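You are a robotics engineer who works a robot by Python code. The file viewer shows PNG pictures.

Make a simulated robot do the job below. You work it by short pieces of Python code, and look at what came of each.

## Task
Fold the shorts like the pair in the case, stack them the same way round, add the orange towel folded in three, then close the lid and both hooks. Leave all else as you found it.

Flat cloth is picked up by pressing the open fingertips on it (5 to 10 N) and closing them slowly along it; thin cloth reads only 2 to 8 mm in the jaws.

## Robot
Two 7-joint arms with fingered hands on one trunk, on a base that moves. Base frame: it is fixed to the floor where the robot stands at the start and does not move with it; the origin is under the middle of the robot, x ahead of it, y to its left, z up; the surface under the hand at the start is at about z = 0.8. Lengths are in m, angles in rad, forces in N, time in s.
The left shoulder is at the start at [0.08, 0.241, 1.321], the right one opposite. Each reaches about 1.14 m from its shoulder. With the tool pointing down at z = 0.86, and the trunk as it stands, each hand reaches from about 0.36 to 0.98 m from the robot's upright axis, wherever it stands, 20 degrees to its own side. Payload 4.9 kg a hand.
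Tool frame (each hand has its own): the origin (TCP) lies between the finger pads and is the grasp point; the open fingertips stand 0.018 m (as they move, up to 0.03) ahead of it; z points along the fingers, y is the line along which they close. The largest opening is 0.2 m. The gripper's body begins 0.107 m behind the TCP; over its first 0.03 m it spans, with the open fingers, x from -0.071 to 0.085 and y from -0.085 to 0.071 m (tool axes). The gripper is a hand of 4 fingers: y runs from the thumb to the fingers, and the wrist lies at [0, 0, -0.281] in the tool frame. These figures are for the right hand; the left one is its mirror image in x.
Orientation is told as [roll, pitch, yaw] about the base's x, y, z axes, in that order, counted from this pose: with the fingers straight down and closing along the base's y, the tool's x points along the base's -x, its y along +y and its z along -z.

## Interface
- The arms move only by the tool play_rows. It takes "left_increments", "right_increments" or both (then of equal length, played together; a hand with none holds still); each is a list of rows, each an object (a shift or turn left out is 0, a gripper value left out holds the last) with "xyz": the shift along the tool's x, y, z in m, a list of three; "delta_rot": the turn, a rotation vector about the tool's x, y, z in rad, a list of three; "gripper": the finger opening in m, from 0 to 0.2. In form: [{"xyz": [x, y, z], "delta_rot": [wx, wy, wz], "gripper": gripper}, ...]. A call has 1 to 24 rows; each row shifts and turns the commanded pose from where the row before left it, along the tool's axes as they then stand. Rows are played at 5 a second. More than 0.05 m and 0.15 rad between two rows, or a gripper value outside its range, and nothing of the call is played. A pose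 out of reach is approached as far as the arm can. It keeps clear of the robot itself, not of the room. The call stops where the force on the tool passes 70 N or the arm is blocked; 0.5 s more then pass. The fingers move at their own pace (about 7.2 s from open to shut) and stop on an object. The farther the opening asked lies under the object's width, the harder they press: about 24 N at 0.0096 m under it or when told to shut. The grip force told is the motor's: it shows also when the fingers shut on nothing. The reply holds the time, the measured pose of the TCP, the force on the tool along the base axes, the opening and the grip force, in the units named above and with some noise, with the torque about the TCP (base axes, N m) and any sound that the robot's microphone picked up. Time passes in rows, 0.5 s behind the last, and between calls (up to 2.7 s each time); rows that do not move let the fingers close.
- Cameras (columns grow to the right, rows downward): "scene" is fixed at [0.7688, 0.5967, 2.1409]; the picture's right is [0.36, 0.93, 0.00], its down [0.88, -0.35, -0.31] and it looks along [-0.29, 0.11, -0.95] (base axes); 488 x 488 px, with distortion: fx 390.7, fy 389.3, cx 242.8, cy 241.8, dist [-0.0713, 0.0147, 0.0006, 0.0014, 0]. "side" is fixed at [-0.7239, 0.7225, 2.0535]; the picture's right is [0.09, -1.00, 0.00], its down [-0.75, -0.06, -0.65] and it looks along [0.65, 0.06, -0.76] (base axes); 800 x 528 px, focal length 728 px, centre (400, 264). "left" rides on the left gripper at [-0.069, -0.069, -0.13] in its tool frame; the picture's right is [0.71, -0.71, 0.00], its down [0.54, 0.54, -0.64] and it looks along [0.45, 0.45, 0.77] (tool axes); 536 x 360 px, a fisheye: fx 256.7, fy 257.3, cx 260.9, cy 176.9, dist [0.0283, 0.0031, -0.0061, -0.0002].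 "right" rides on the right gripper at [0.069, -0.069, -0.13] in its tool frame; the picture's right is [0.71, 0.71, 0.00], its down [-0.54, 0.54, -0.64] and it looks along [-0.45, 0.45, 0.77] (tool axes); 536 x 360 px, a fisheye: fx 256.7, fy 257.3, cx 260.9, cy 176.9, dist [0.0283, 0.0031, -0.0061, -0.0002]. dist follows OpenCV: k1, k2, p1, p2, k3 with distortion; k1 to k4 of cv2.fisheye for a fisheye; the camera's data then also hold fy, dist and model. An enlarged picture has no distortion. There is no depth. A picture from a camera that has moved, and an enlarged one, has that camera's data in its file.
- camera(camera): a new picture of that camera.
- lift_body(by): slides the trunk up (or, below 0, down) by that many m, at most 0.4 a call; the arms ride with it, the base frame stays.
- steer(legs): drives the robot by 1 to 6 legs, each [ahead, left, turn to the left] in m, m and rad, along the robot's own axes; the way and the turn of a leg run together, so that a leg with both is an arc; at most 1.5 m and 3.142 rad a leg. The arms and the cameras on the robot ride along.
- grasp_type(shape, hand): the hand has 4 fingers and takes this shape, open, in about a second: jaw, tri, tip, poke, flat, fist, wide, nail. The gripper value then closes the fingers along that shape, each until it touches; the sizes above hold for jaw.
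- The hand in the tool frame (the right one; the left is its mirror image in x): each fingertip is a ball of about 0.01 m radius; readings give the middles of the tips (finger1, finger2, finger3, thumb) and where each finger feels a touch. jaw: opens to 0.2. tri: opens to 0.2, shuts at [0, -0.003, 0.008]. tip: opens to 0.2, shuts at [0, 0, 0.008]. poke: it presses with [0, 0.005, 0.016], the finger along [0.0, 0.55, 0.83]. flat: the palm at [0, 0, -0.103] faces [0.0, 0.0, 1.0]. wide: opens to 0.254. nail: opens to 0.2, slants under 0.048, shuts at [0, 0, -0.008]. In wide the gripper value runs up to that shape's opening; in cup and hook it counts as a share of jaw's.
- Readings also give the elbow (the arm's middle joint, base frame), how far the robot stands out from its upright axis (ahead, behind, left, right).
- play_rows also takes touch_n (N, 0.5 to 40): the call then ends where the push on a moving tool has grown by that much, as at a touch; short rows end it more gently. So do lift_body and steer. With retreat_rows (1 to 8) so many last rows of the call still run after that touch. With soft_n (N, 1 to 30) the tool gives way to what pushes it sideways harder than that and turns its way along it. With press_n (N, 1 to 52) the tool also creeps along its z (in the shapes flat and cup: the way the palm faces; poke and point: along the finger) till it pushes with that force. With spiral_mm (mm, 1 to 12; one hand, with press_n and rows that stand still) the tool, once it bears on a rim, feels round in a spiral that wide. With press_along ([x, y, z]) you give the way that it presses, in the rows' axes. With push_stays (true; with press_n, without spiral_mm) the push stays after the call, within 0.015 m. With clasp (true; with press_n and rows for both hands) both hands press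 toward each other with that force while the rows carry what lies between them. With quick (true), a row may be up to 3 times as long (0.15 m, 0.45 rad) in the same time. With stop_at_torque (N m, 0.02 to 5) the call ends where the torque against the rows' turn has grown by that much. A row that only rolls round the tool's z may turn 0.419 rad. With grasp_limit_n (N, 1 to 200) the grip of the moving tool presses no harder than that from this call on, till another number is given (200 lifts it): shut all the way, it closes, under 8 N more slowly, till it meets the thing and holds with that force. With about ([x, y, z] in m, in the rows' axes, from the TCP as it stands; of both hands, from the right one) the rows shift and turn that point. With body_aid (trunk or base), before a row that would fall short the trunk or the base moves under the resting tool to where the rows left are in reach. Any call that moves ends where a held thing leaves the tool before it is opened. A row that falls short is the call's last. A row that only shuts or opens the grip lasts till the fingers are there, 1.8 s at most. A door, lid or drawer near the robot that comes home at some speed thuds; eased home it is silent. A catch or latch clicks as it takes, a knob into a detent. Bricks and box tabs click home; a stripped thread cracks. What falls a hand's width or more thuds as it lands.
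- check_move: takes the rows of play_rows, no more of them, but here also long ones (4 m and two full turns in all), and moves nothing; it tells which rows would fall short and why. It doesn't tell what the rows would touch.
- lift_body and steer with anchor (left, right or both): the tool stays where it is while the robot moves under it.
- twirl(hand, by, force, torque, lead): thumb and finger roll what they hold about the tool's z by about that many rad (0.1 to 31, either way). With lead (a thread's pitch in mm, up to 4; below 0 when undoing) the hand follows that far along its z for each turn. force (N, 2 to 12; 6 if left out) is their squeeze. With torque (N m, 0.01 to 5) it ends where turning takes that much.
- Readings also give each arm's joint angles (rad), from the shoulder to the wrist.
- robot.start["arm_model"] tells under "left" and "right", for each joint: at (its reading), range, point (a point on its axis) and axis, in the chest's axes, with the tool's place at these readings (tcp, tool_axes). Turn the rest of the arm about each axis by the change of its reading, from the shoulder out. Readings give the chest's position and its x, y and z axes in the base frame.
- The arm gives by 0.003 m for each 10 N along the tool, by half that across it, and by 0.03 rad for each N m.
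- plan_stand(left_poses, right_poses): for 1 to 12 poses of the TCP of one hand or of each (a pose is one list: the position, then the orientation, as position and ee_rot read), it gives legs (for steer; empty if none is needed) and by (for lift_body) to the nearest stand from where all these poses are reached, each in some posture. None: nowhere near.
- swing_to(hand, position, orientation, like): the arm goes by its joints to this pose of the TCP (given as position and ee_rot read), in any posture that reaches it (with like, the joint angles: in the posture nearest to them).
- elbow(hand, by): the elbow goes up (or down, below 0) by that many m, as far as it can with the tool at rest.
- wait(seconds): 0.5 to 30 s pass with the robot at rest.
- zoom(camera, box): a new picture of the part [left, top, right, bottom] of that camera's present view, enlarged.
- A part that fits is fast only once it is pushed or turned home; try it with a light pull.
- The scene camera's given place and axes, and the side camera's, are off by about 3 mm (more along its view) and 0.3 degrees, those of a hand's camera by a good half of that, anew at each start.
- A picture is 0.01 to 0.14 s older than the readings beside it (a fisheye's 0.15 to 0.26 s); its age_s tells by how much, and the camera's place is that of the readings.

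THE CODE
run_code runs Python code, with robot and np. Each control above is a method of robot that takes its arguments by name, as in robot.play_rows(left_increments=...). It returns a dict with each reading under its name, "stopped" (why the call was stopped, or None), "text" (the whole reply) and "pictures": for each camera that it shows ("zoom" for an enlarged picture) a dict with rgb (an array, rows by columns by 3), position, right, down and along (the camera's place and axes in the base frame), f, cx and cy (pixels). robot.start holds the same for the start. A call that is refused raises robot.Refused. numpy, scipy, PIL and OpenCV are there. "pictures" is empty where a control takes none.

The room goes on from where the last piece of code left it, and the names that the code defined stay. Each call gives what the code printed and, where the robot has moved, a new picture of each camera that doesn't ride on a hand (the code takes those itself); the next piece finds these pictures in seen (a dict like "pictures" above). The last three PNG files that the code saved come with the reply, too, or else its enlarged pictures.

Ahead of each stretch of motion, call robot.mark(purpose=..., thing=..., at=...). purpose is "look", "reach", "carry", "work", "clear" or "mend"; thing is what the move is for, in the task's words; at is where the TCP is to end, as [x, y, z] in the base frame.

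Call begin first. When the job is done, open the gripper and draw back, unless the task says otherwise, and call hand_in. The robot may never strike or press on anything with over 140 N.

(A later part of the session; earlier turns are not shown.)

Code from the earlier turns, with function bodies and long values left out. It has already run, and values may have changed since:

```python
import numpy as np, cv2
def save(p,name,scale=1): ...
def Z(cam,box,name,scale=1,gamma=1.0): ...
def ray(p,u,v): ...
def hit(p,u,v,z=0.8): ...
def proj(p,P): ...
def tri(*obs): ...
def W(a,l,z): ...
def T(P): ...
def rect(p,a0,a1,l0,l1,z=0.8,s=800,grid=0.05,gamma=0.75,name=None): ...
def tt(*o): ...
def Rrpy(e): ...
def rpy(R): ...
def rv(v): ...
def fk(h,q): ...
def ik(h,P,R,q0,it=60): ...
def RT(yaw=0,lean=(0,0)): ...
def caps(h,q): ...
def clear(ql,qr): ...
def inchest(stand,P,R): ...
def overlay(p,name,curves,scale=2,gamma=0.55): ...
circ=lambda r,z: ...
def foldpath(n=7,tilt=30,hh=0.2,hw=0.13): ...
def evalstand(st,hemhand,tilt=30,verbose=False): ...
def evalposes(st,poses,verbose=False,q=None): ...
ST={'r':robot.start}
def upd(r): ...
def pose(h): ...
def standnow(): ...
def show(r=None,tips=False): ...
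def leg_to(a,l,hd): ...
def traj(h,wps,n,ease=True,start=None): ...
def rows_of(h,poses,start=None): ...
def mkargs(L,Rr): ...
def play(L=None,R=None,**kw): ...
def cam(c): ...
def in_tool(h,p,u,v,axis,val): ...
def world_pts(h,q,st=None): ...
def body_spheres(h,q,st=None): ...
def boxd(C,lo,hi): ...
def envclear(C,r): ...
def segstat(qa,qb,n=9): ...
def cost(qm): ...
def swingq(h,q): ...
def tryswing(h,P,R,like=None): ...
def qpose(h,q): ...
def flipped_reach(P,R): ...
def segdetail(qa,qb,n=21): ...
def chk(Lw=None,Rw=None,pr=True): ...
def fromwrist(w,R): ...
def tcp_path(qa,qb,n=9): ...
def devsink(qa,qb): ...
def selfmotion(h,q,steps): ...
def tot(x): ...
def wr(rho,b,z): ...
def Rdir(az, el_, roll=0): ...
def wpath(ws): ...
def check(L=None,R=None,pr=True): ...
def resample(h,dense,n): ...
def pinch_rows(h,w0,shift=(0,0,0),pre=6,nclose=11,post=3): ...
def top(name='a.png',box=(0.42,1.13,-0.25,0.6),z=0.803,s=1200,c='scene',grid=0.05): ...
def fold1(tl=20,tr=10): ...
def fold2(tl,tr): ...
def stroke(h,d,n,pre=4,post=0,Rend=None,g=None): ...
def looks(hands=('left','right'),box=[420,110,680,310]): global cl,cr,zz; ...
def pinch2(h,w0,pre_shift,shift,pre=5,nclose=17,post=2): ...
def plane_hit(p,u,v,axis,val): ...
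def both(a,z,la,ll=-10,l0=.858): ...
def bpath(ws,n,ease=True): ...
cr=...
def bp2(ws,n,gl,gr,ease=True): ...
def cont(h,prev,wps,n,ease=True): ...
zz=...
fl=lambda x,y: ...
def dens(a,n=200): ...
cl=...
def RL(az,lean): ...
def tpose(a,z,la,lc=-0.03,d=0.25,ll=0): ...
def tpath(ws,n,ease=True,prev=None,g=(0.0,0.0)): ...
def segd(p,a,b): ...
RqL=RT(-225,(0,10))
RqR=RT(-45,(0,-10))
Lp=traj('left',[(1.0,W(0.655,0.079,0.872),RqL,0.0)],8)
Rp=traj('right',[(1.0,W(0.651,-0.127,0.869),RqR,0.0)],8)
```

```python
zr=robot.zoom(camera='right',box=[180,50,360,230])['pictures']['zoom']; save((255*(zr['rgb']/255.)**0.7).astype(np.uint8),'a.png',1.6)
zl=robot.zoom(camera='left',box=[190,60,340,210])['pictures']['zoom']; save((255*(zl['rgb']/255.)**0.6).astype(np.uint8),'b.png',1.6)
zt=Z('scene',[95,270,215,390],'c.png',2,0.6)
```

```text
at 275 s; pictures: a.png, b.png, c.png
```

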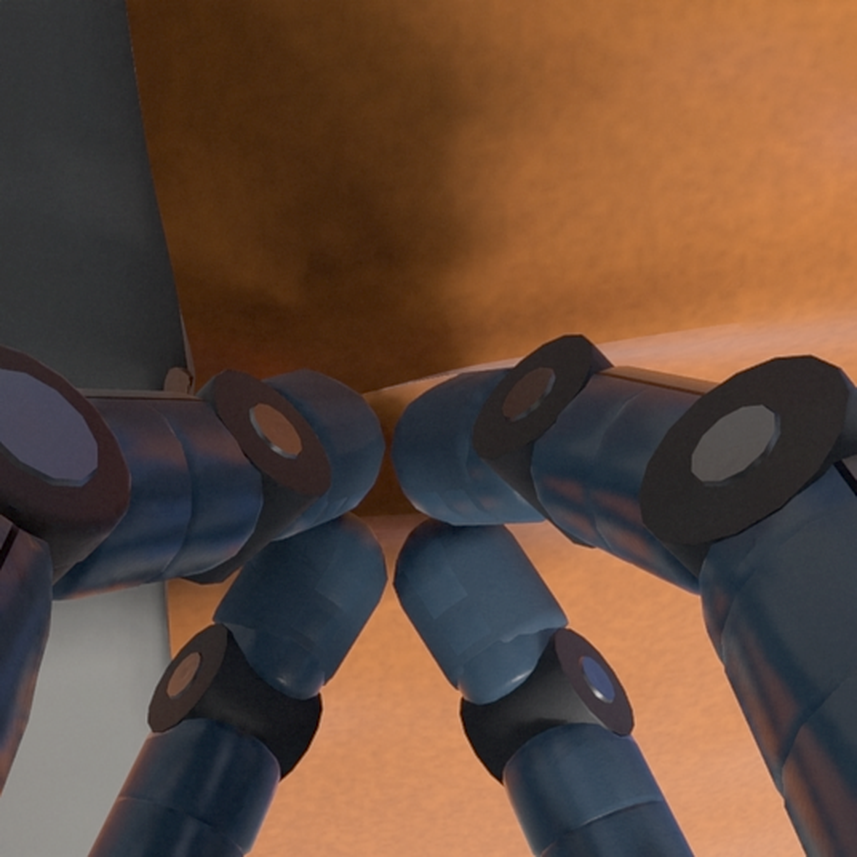

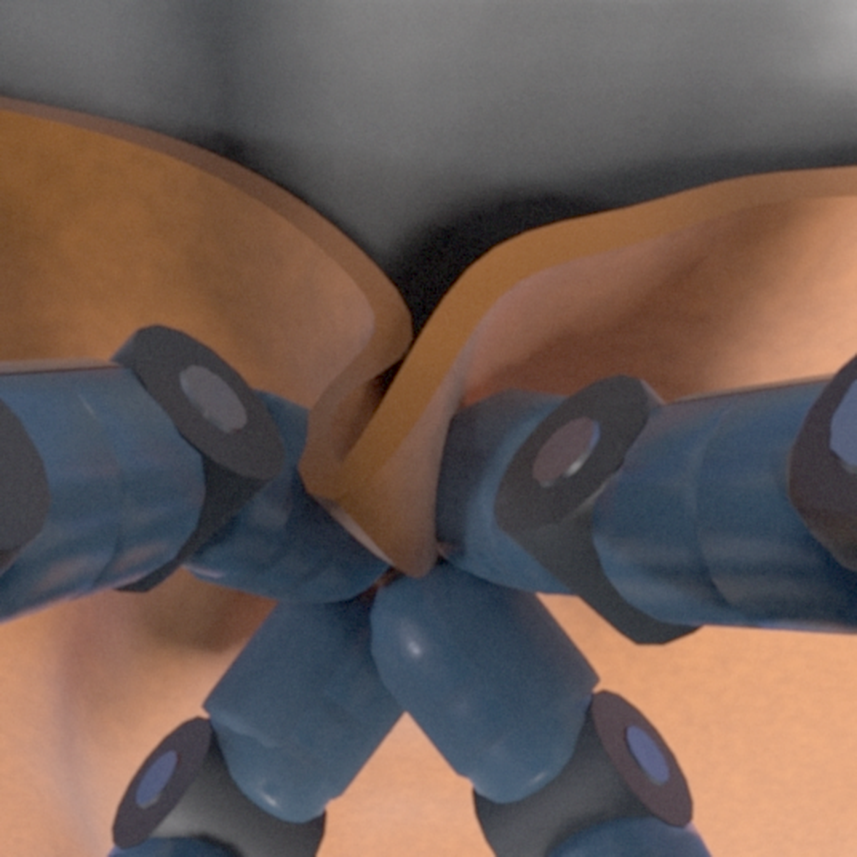

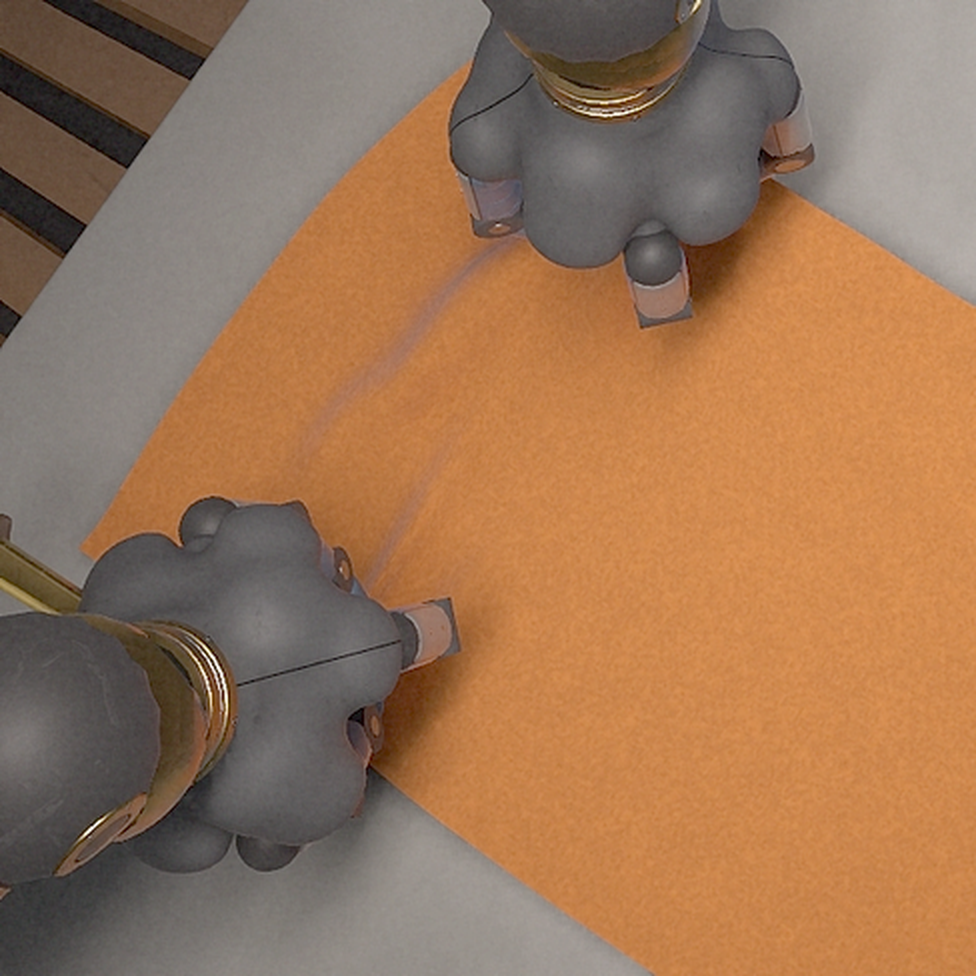

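```python
for z in (0.804,0.815,0.825): print(z,T(hit(zr,182/1.6,372/1.6,z)).round(3),T(hit(zr,365/1.6,392/1.6,z)).round(3),T(hit(zr,600/1.6,345/1.6,z)).round(3),T(hit(zr,800/1.6,320/1.6,z)).round(3))
Rp=traj('right',[(0.65,W(0.648,-0.117,0.848),RqR,0.075),(1.0,W(0.648,-0.114,0.829),RqR,0.075)],12,ease=False)
robot.mark(purpose='mend',thing='orange towel',at=list(map(float,W(0.648,-0.135,0.822))))
play(None,Rp); show(tips=True)
zr=robot.zoom(camera='right',box=[150,40,380,270])['pictures']['zoom']; save((255*(zr['rgb']/255.)**0.6).astype(np.uint8),'a.png',1.6)
zl=robot.zoom(camera='left',box=[200,190,340,330])['pictures']['zoom']; save((255*(zl['rgb']/255.)**0.6).astype(np.uint8),'b.png',1.6)
```

```text
0.804 [ 0.639 -0.158  0.804] [ 0.646 -0.126  0.804] [ 0.64  -0.084  0.804] [ 0.638 -0.046  0.804]
0.815 [ 0.633 -0.157  0.815] [ 0.64  -0.128  0.815] [ 0.634 -0.088  0.815] [ 0.633 -0.053  0.815]
0.825 [ 0.628 -0.157  0.825] [ 0.634 -0.13   0.825] [ 0.629 -0.092  0.825] [ 0.628 -0.059  0.825]
t 277.9 stopped None stand [ 0.128 -0.041 -0.973  1.322]
  left T [0.6539 0.0833 0.8491] zT [-0.   -0.17 -0.99] yT [-0.71 -0.7   0.12] F [-2.1  1.5 -1.2] w 0.0258 gf 23.9 q [ 0.92  1.34 -1.92  2.16  1.22 -1.25 -1.04] elb [0.51 0.51 1.21]
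    tips [[-0.013, 0.0011, 0.0023], [0.0034, 0.0145, 0.0027], [0.007, 0.0, 0.0001], [0.0, -0.0164, 0.0041]]
  right T [ 0.648  -0.1141  0.8292] zT [ 0.    0.17 -0.98] yT [0.71 0.7  0.12] F [-0.3  0.9  0.2] w 0.0745 gf 0.0 q [ 0.8   1.18 -1.86  2.1   1.13 -1.37  0.55] elb [ 0.51 -0.56  1.14]
    tips [[0.0477, 0.0, 0.0083], [0.0006, 0.0467, 0.0078], [-0.0472, 0.0006, 0.0076], [-0.0001, -0.0469, 0.0076]]
  | right joints allow a turn about the tool's z of: [2.967, -3.84]
at 278 s; pictures: scene, side, a.png, b.png
```

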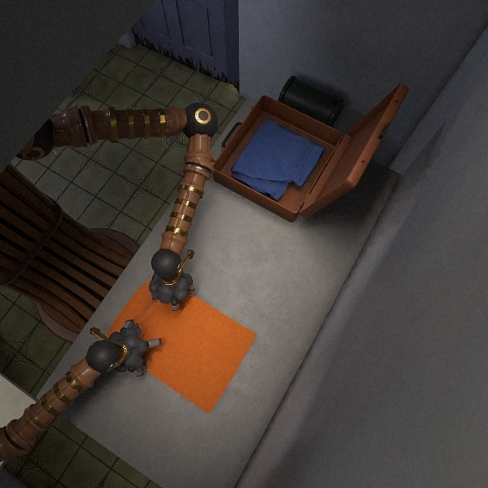

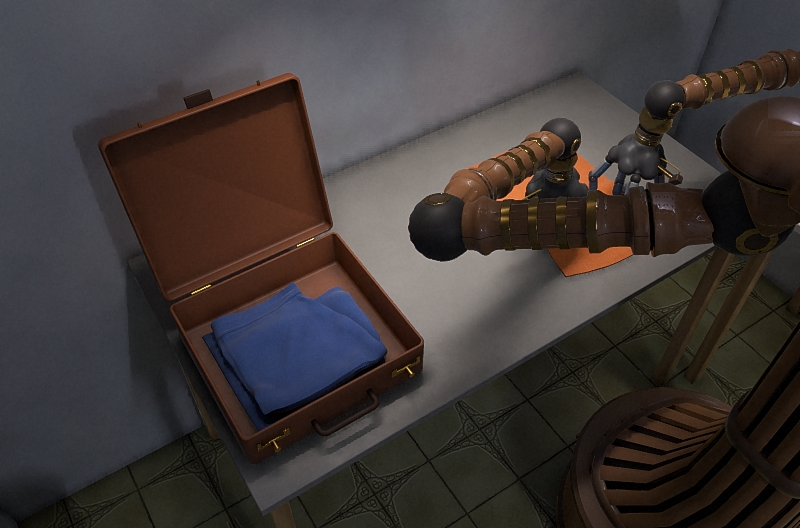

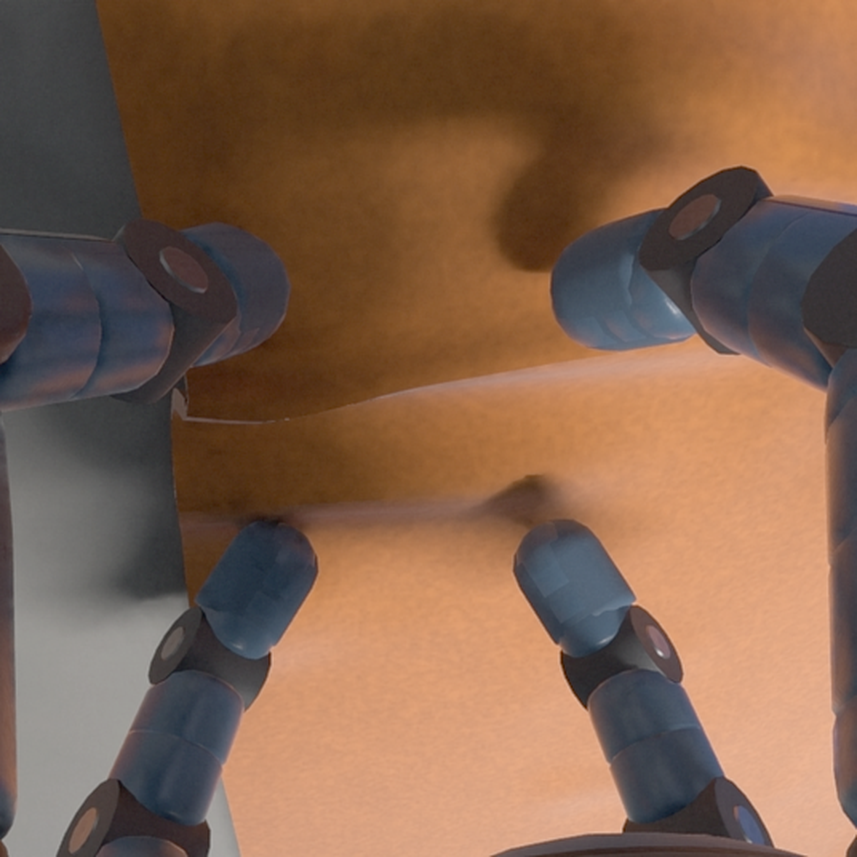

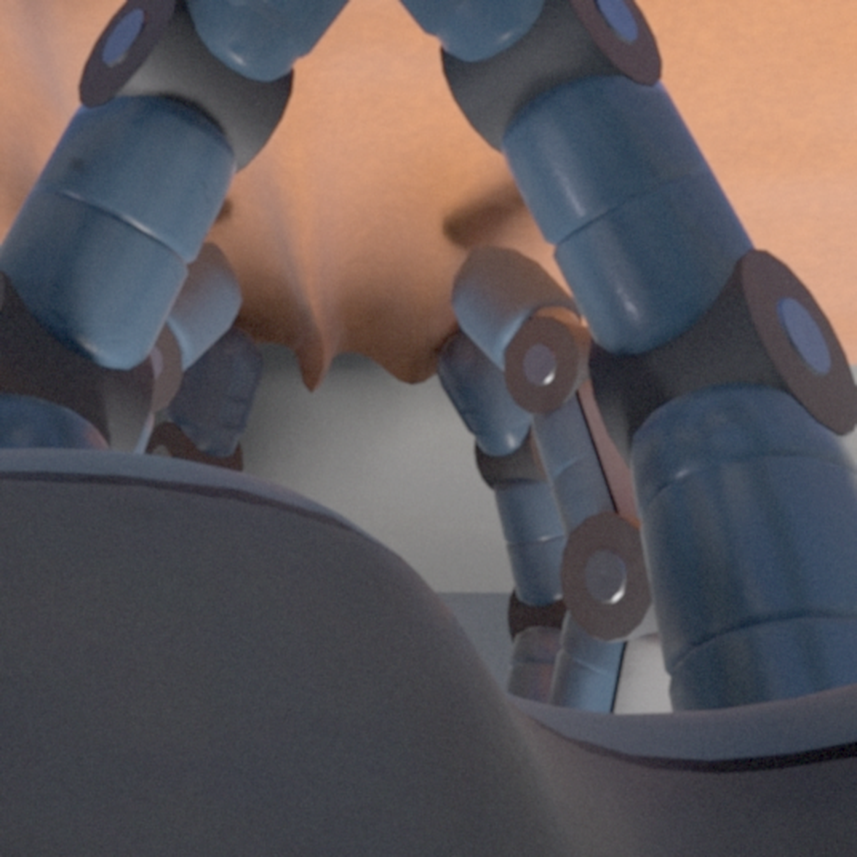

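```python
Rp=pinch2('right',0.075,(0,0.001,-0.003),(0,-0.019,-0.0035),pre=4,nclose=14,post=2)
play(None,Rp,press_n=6); show(tips=True)
zr=robot.zoom(camera='right',box=[180,50,360,230])['pictures']['zoom']; save((255*(zr['rgb']/255.)**0.6).astype(np.uint8),'a.png',1.6)
zl=robot.zoom(camera='left',box=[200,190,340,330])['pictures']['zoom']; save((255*(zl['rgb']/255.)**0.6).astype(np.uint8),'b.png',1.6)
```

```text
t 282.4 stopped None stand [ 0.128 -0.041 -0.973  1.322]
  left T [0.6538 0.0832 0.849 ] zT [-0.   -0.17 -0.99] yT [-0.71 -0.7   0.12] F [-2.1 -1.1 -1.4] w 0.0256 gf 24.6 q [ 0.92  1.34 -1.92  2.15  1.22 -1.25 -1.04] elb [0.51 0.51 1.21]
    tips [[-0.013, 0.0011, 0.0023], [0.0034, 0.0145, 0.0027], [0.007, 0.0, 0.0001], [0.0001, -0.0161, 0.005]]
  right T [ 0.6477 -0.1285  0.8186] zT [ 0.    0.18 -0.98] yT [0.71 0.7  0.13] F [-0.9  6.8  8.2] w 0.0256 gf 23.6 q [ 0.84  1.17 -1.88  2.09  1.11 -1.35  0.51] elb [ 0.5  -0.57  1.14]
    tips [[0.0096, -0.0021, 0.0008], [0.0005, 0.0095, 0.0021], [-0.012, 0.0042, 0.0017], [-0.0006, -0.0124, 0.0029]]
  | left_mean force: [-1.04, -2.16, -1.44]
  | right_mean force: [-4.76, 4.78, 8.65]
  | right joints allow a turn about the tool's z of: [2.967, -3.84]
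at 282 s; pictures: scene, side, a.png, b.png
```

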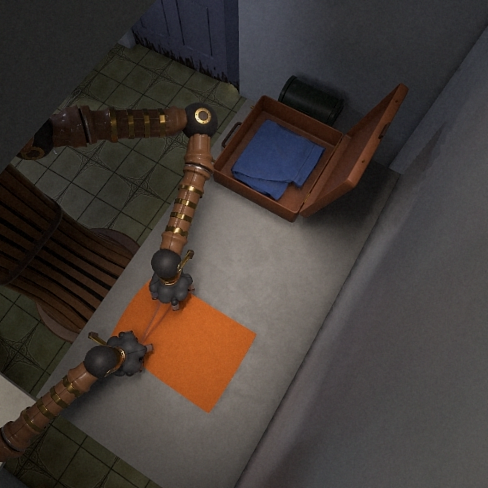

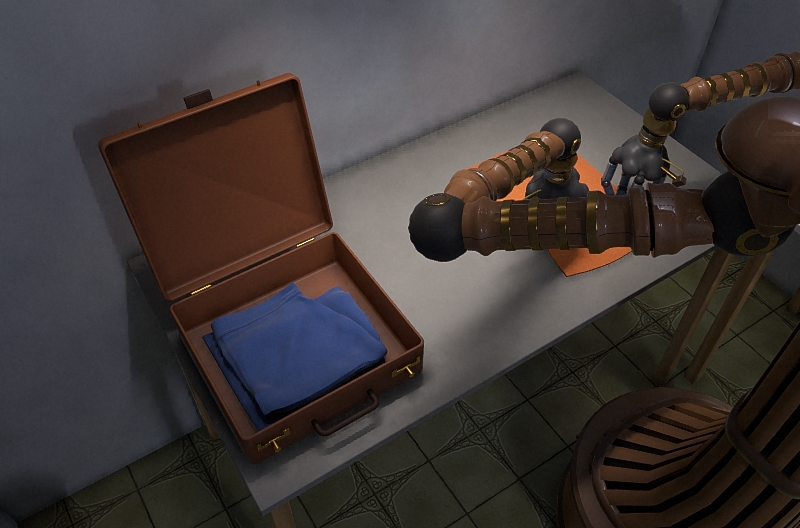

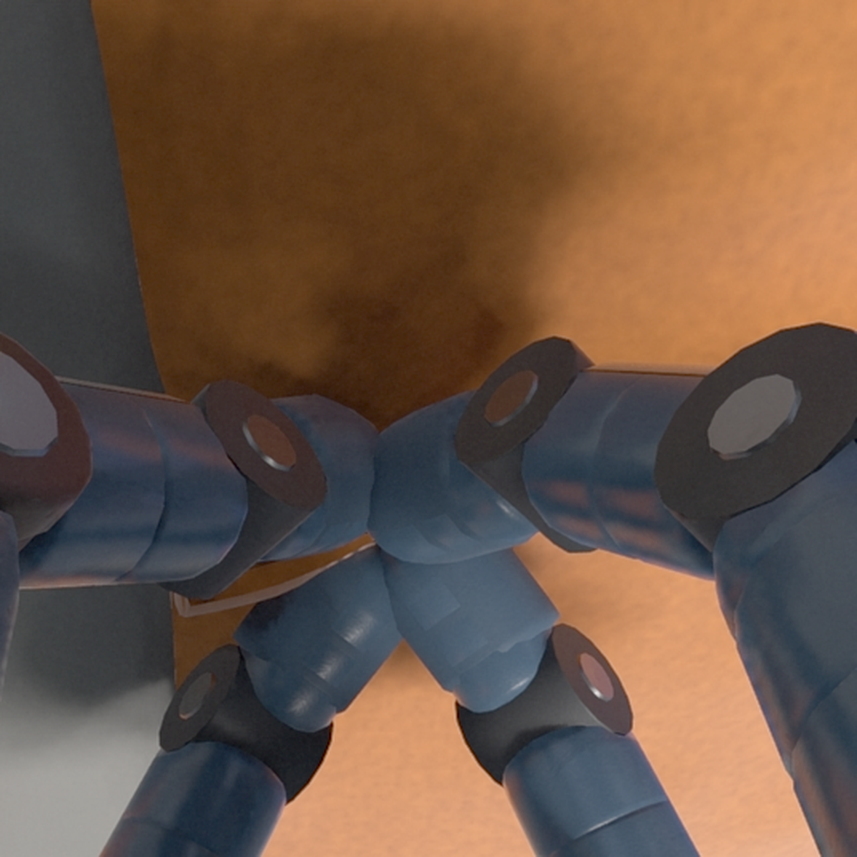

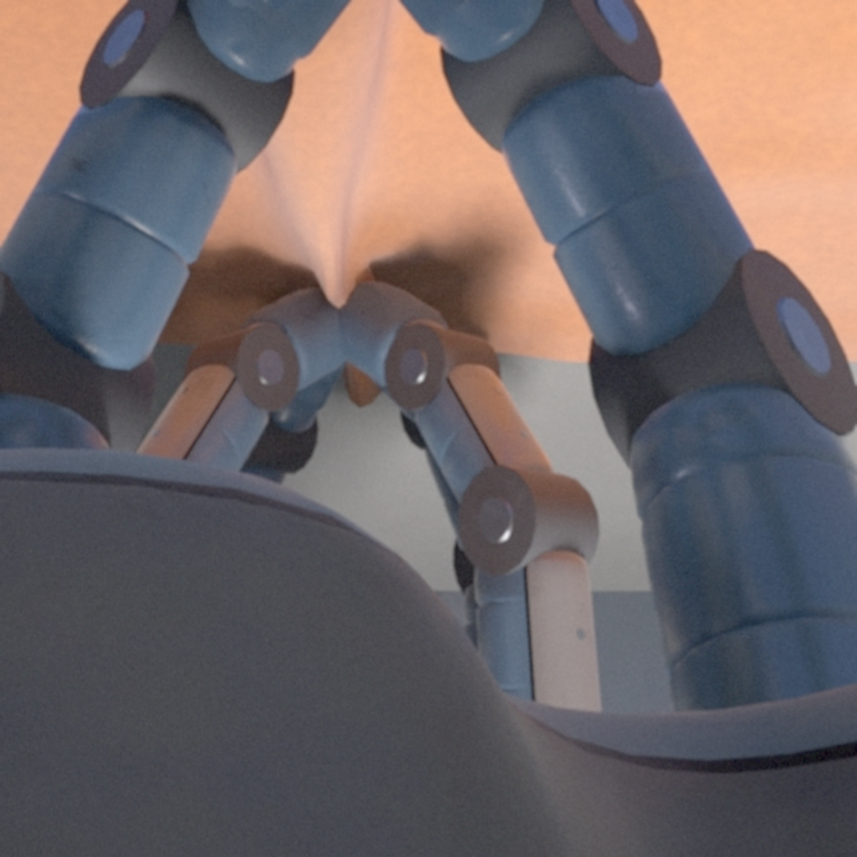

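```python
Rp=traj('right',[(0.12,W(0.649,-0.119,0.853),RqR,0.0),(1.0,W(0.67,-0.117,1.153),RqR,0.0)],22)
Lp=traj('left',[(0.12,W(0.653,0.081,0.853),RqL,0.0),(1.0,W(0.67,0.081,1.15),RqL,0.0)],22)
if check(Lp,Rp):
    robot.mark(purpose='carry',thing='orange towel',at=list(map(float,W(0.67,0.081,1.15))))
    play(Lp,Rp); show(tips=True)
    looks(box=[480,40,740,212])
```

```text
check: every row is in reach
t 287.3 stopped None stand [ 0.128 -0.041 -0.973  1.322]
  left T [0.6694 0.0811 1.1496] zT [-0.   -0.17 -0.99] yT [-0.71 -0.7   0.12] F [-0.7 -2.7 -1. ] w 0.0256 gf 23.4 q [ 0.9   1.67 -1.36  2.2   1.82 -1.51 -1.02] elb [0.53 0.52 1.38]
    tips [[-0.013, 0.0011, 0.0023], [0.0034, 0.0145, 0.0027], [0.007, 0.0, 0.0001], [0.0001, -0.0161, 0.005]]
  right T [ 0.6717 -0.1176  1.1498] zT [-0.01  0.17 -0.99] yT [0.71 0.7  0.11] F [-1.8 -1.4 -1.7] w 0.0248 gf 24.3 q [ 0.71  1.53 -1.28  2.14  1.72 -1.66  0.64] elb [ 0.57 -0.55  1.32]
    tips [[0.0092, -0.0027, 0.0011], [0.0007, 0.0078, 0.0008], [-0.0127, 0.0032, 0.0016], [-0.0002, -0.0145, 0.0035]]
  | left joints allow a turn about the tool's z of: [1.92, -3.316]
  | right joints allow a turn about the tool's z of: [2.443, -3.665]
at 288 s; pictures: scene, side, l.png, r.png, z.png
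```

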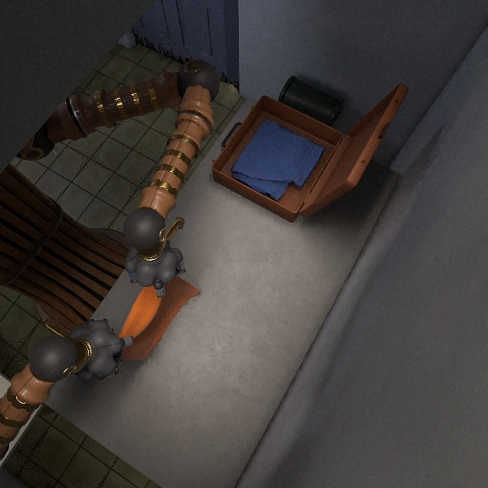

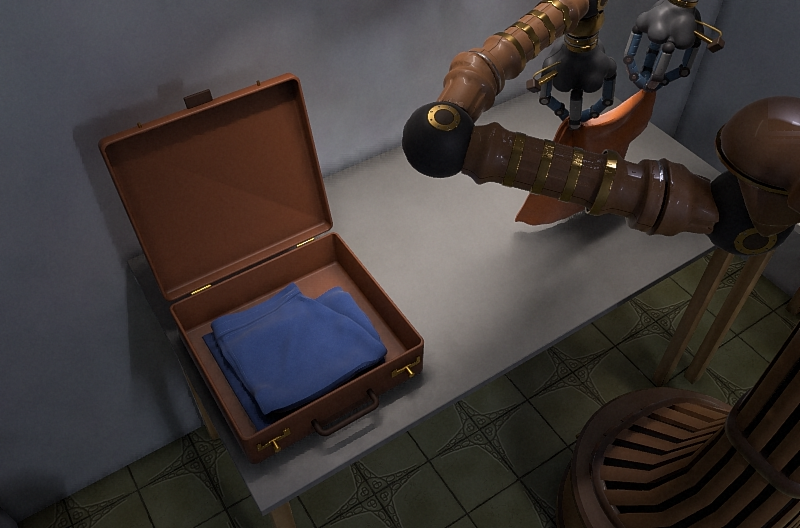

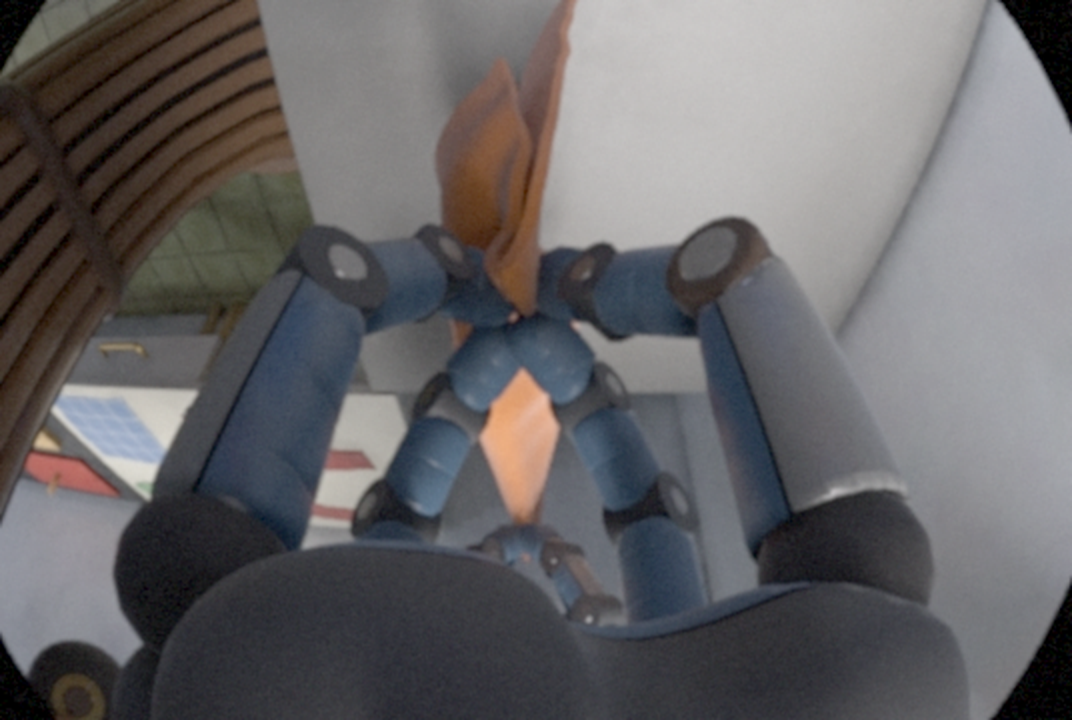

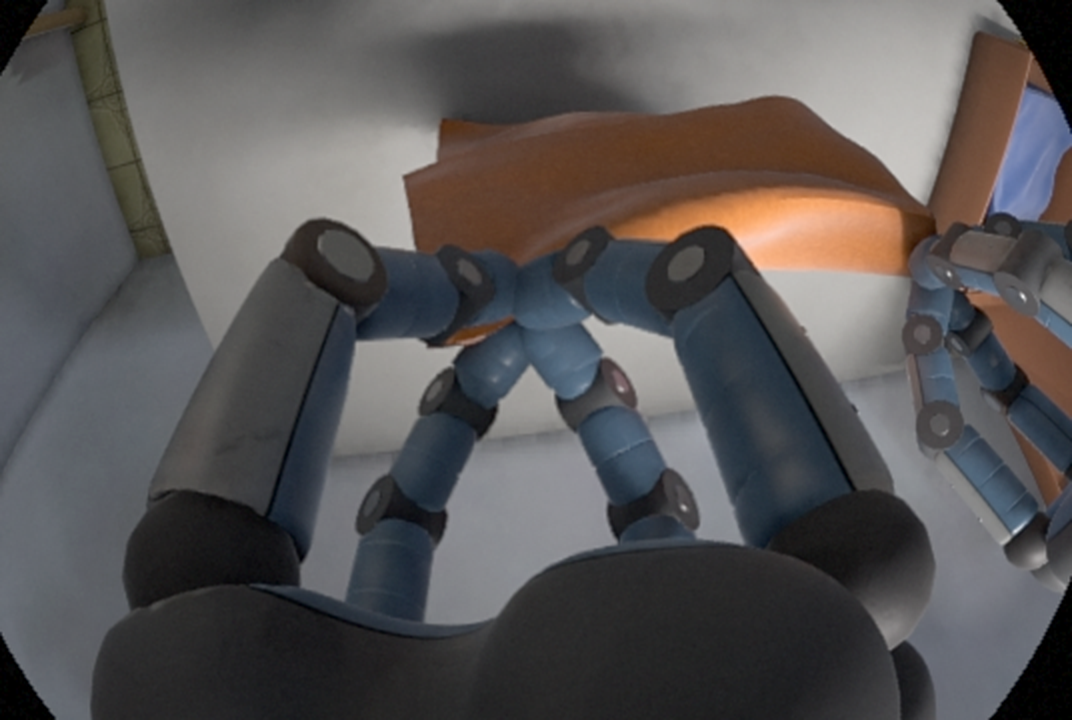

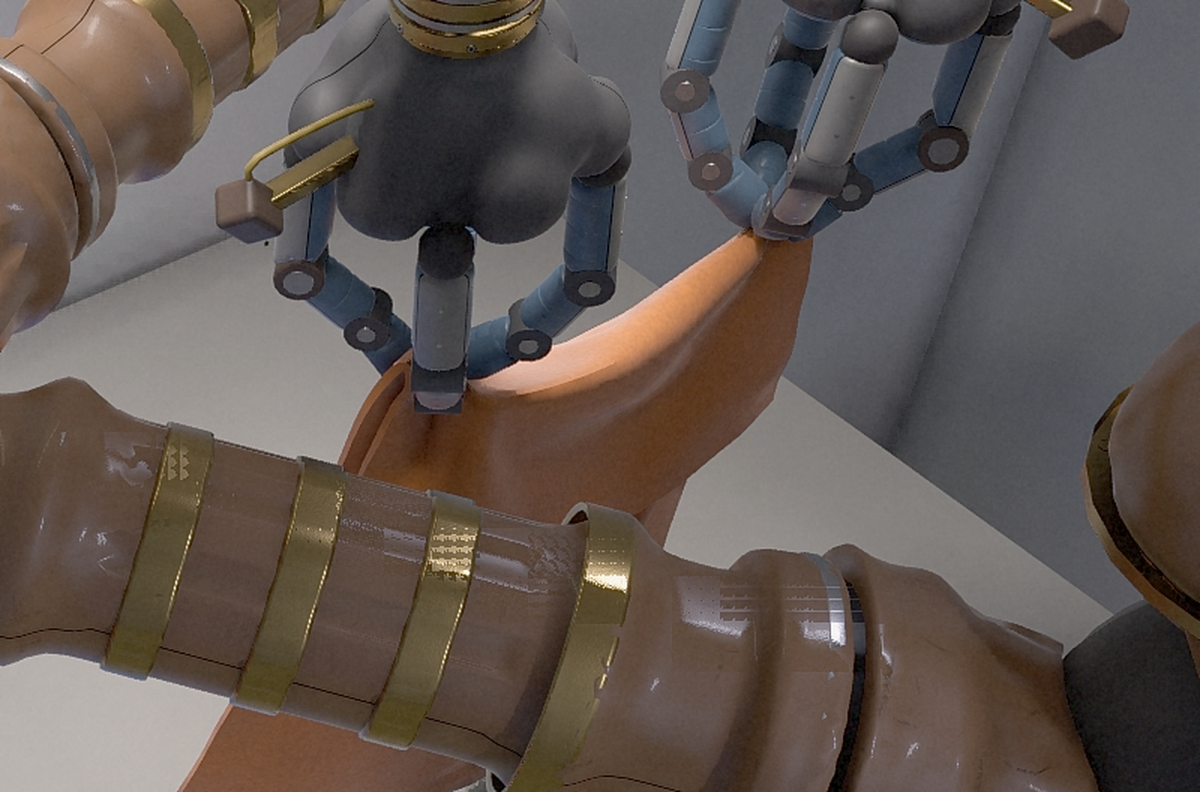

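```python
zs=Z('side',[490,150,640,249],'a.png',1.3,0.6)
zt=Z('scene',[105,265,215,375],'b.png',2,0.6)
zc=Z('side',[180,260,420,430],'c.png',1.3,0.5)
print('F1 right corner',tt((cr,403/2,177/2),(zz,772/1.5,399/1.5)))
```

```text
F1 right corner (array([ 0.6632, -0.1577,  1.0216]), array([0.0003, 0.0003]))
at 290 s; pictures: a.png, b.png, c.png
```

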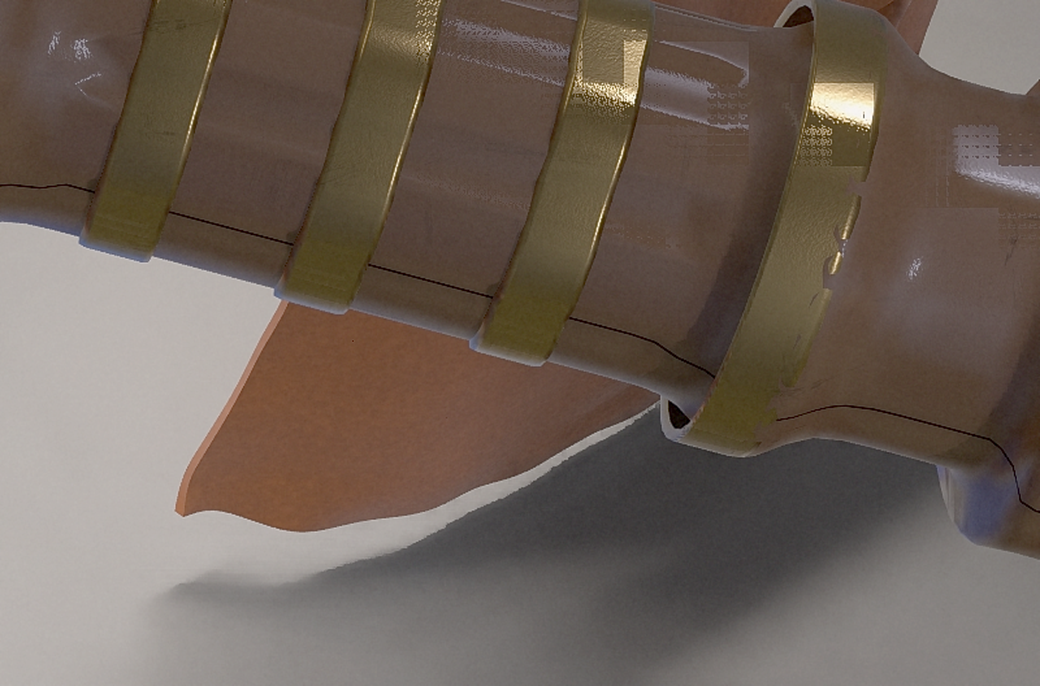

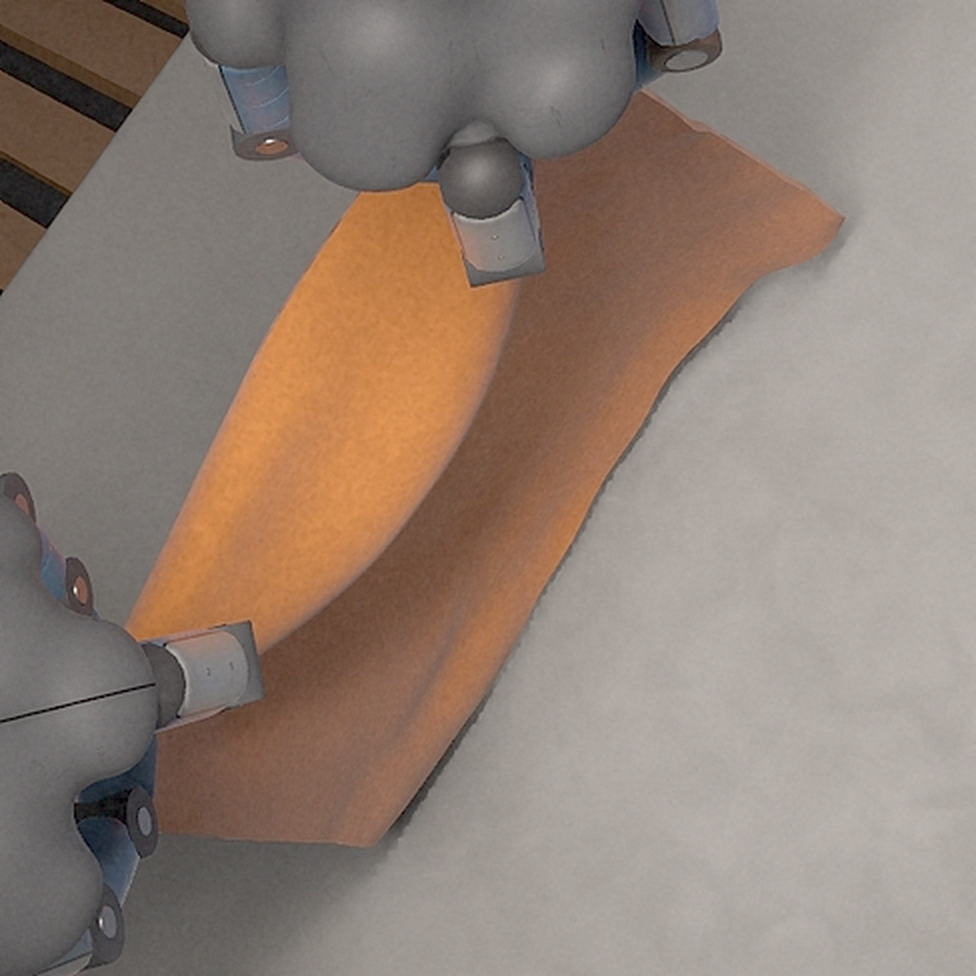

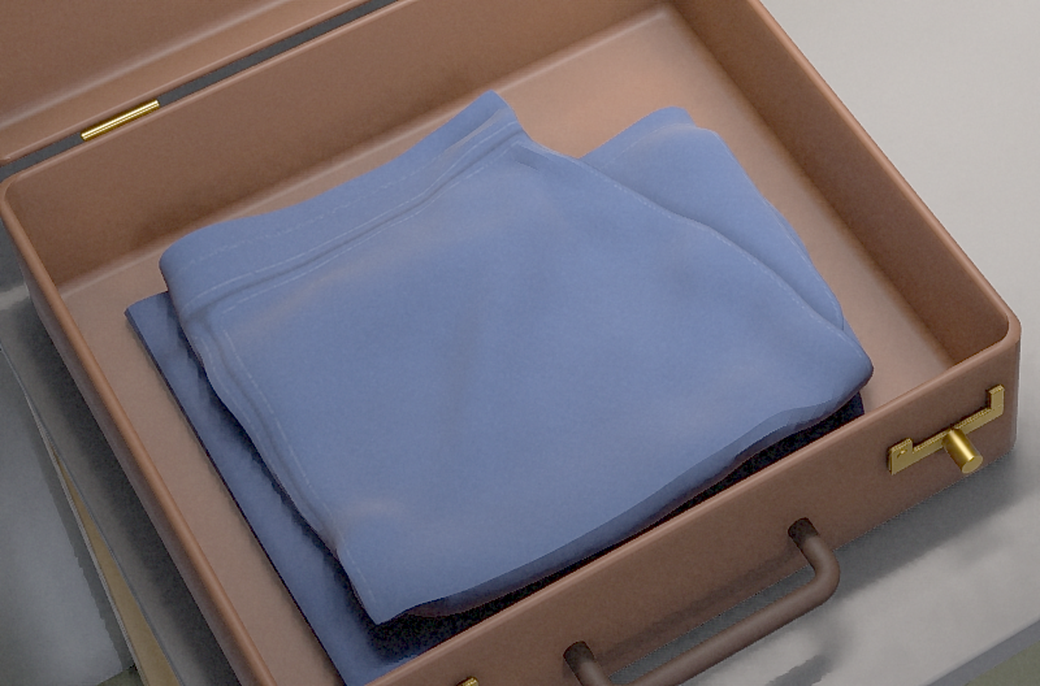

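```python
print('E2 left',tt((zs,180/1.3,515/1.3),(zt,844/2,217/2)))
print('E2 right',tt((cr,441/2,119/2),(zt,373/2,846/2)))
zk=Z('scene',[222,110,332,220],'a.png',2,0.5)
```

```text
E2 left (array([0.716 , 0.1468, 0.8318]), array([0.0002, 0.0002]))
E2 right (array([ 0.6875, -0.1381,  0.8056]), array([0.005, 0.005]))
at 290 s; pictures: a.png
```

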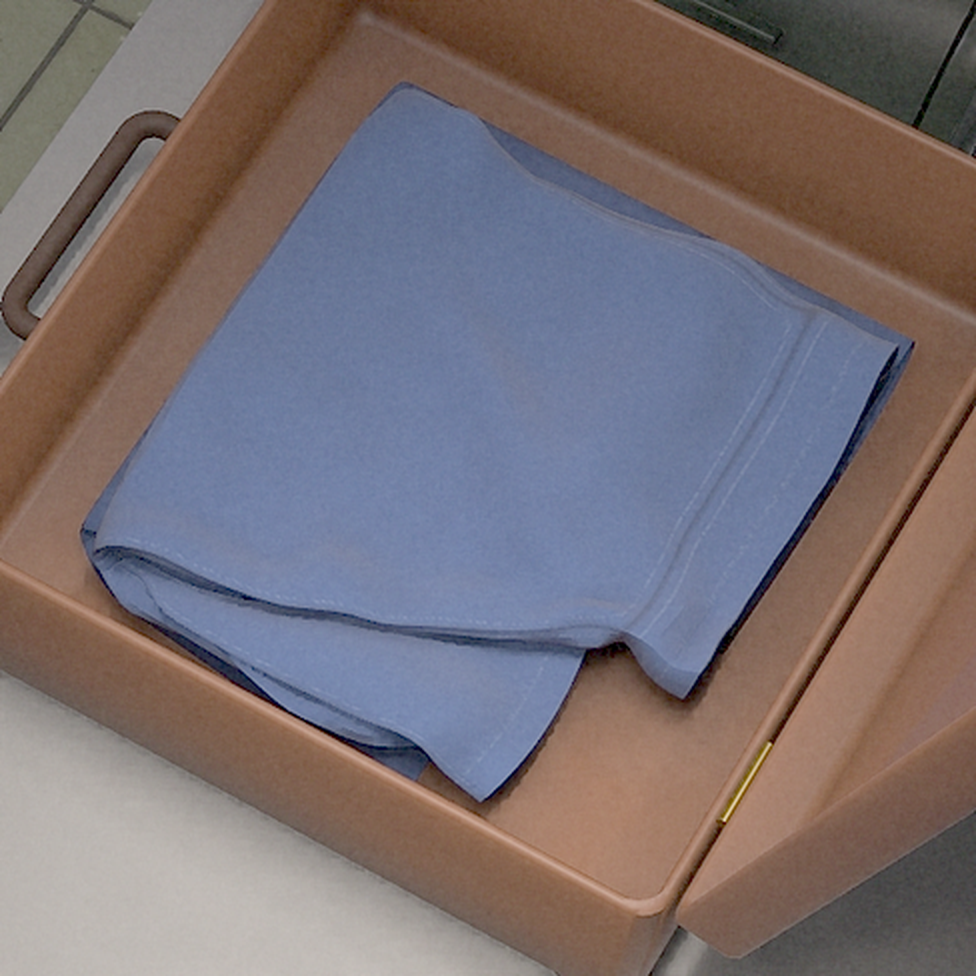

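```python
for n,a,b in [('front-left corner',(403,86),(378,622)),('waist left',(897,347),(163,255)),('seam left',(810,310),(195,315)),('model far left',(914,344),(125,312)),('waist right',(685,697),(494,91)),('seam right',(625,640),(520,130)),('front right',(98,548),(868,360)),('hem right',(482,800),(680,108))]:
    print(n,tt((zk,a[0]/2,a[1]/2),(zc,b[0]/1.3,b[1]/1.3)))
```

```text
front-left corner (array([0.5767, 0.8569, 0.8404]), array([0.0019, 0.0019]))
waist left (array([0.8284, 0.8552, 0.8365]), array([0.0032, 0.0032]))
seam left (array([0.7871, 0.8555, 0.8326]), array([0.0041, 0.0041]))
model far left (array([0.8307, 0.8819, 0.8039]), array([0.0034, 0.0034]))
waist right (array([0.8308, 0.6608, 0.8368]), array([0.0062, 0.0062]))
seam right (array([0.7959, 0.6653, 0.8443]), array([0.0038, 0.0038]))
front right (array([0.579 , 0.5884, 0.8385]), array([0.001, 0.001]))
hem right (array([0.7777, 0.5794, 0.824 ]), array([0.0046, 0.0046]))
at 290 s; pictures: none, as the robot has not moved
```

```python
Lp=traj('left',[(1.0,W(0.645,0.106,1.235),RT(-225,(-8,10)),0.0)],7)
Rp=traj('right',[(1.0,W(0.645,-0.101,1.235),RT(-45,(-8,-10)),0.0)],7)
if check(Lp,Rp):
    robot.mark(purpose='carry',thing='orange towel',at=list(map(float,W(0.645,0.828,1.235))))
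    r=play(Lp,Rp)
    if not r['stopped']:
        r=upd(robot.steer(legs=[leg_to(0.137,0.68,0)]))
    show()
    looks(box=[150,60,450,400])
```

```text
check: every row is in reach
t 297.2 stopped None stand [0.141 0.688 0.116 1.322]
  left T [0.6498 0.8448 1.2355] zT [ 0.15 -0.17 -0.97] yT [-0.7  -0.72  0.02] F [-0.7  1.7 -1.3] w 0.0256 gf 24.0 q [ 1.02  1.76 -1.15  2.3   1.89 -1.54 -0.99] elb [0.48 1.28 1.42]
  right T [0.6544 0.6371 1.2352] zT [ 0.14  0.18 -0.97] yT [0.68 0.7  0.22] F [-0.1 -1.6 -1.6] w 0.0246 gf 24.0 q [ 0.69  1.66 -1.12  2.23  1.77 -1.69  0.78] elb [0.59 0.19 1.38]
at 298 s; pictures: scene, side, l.png, r.png, z.png
```

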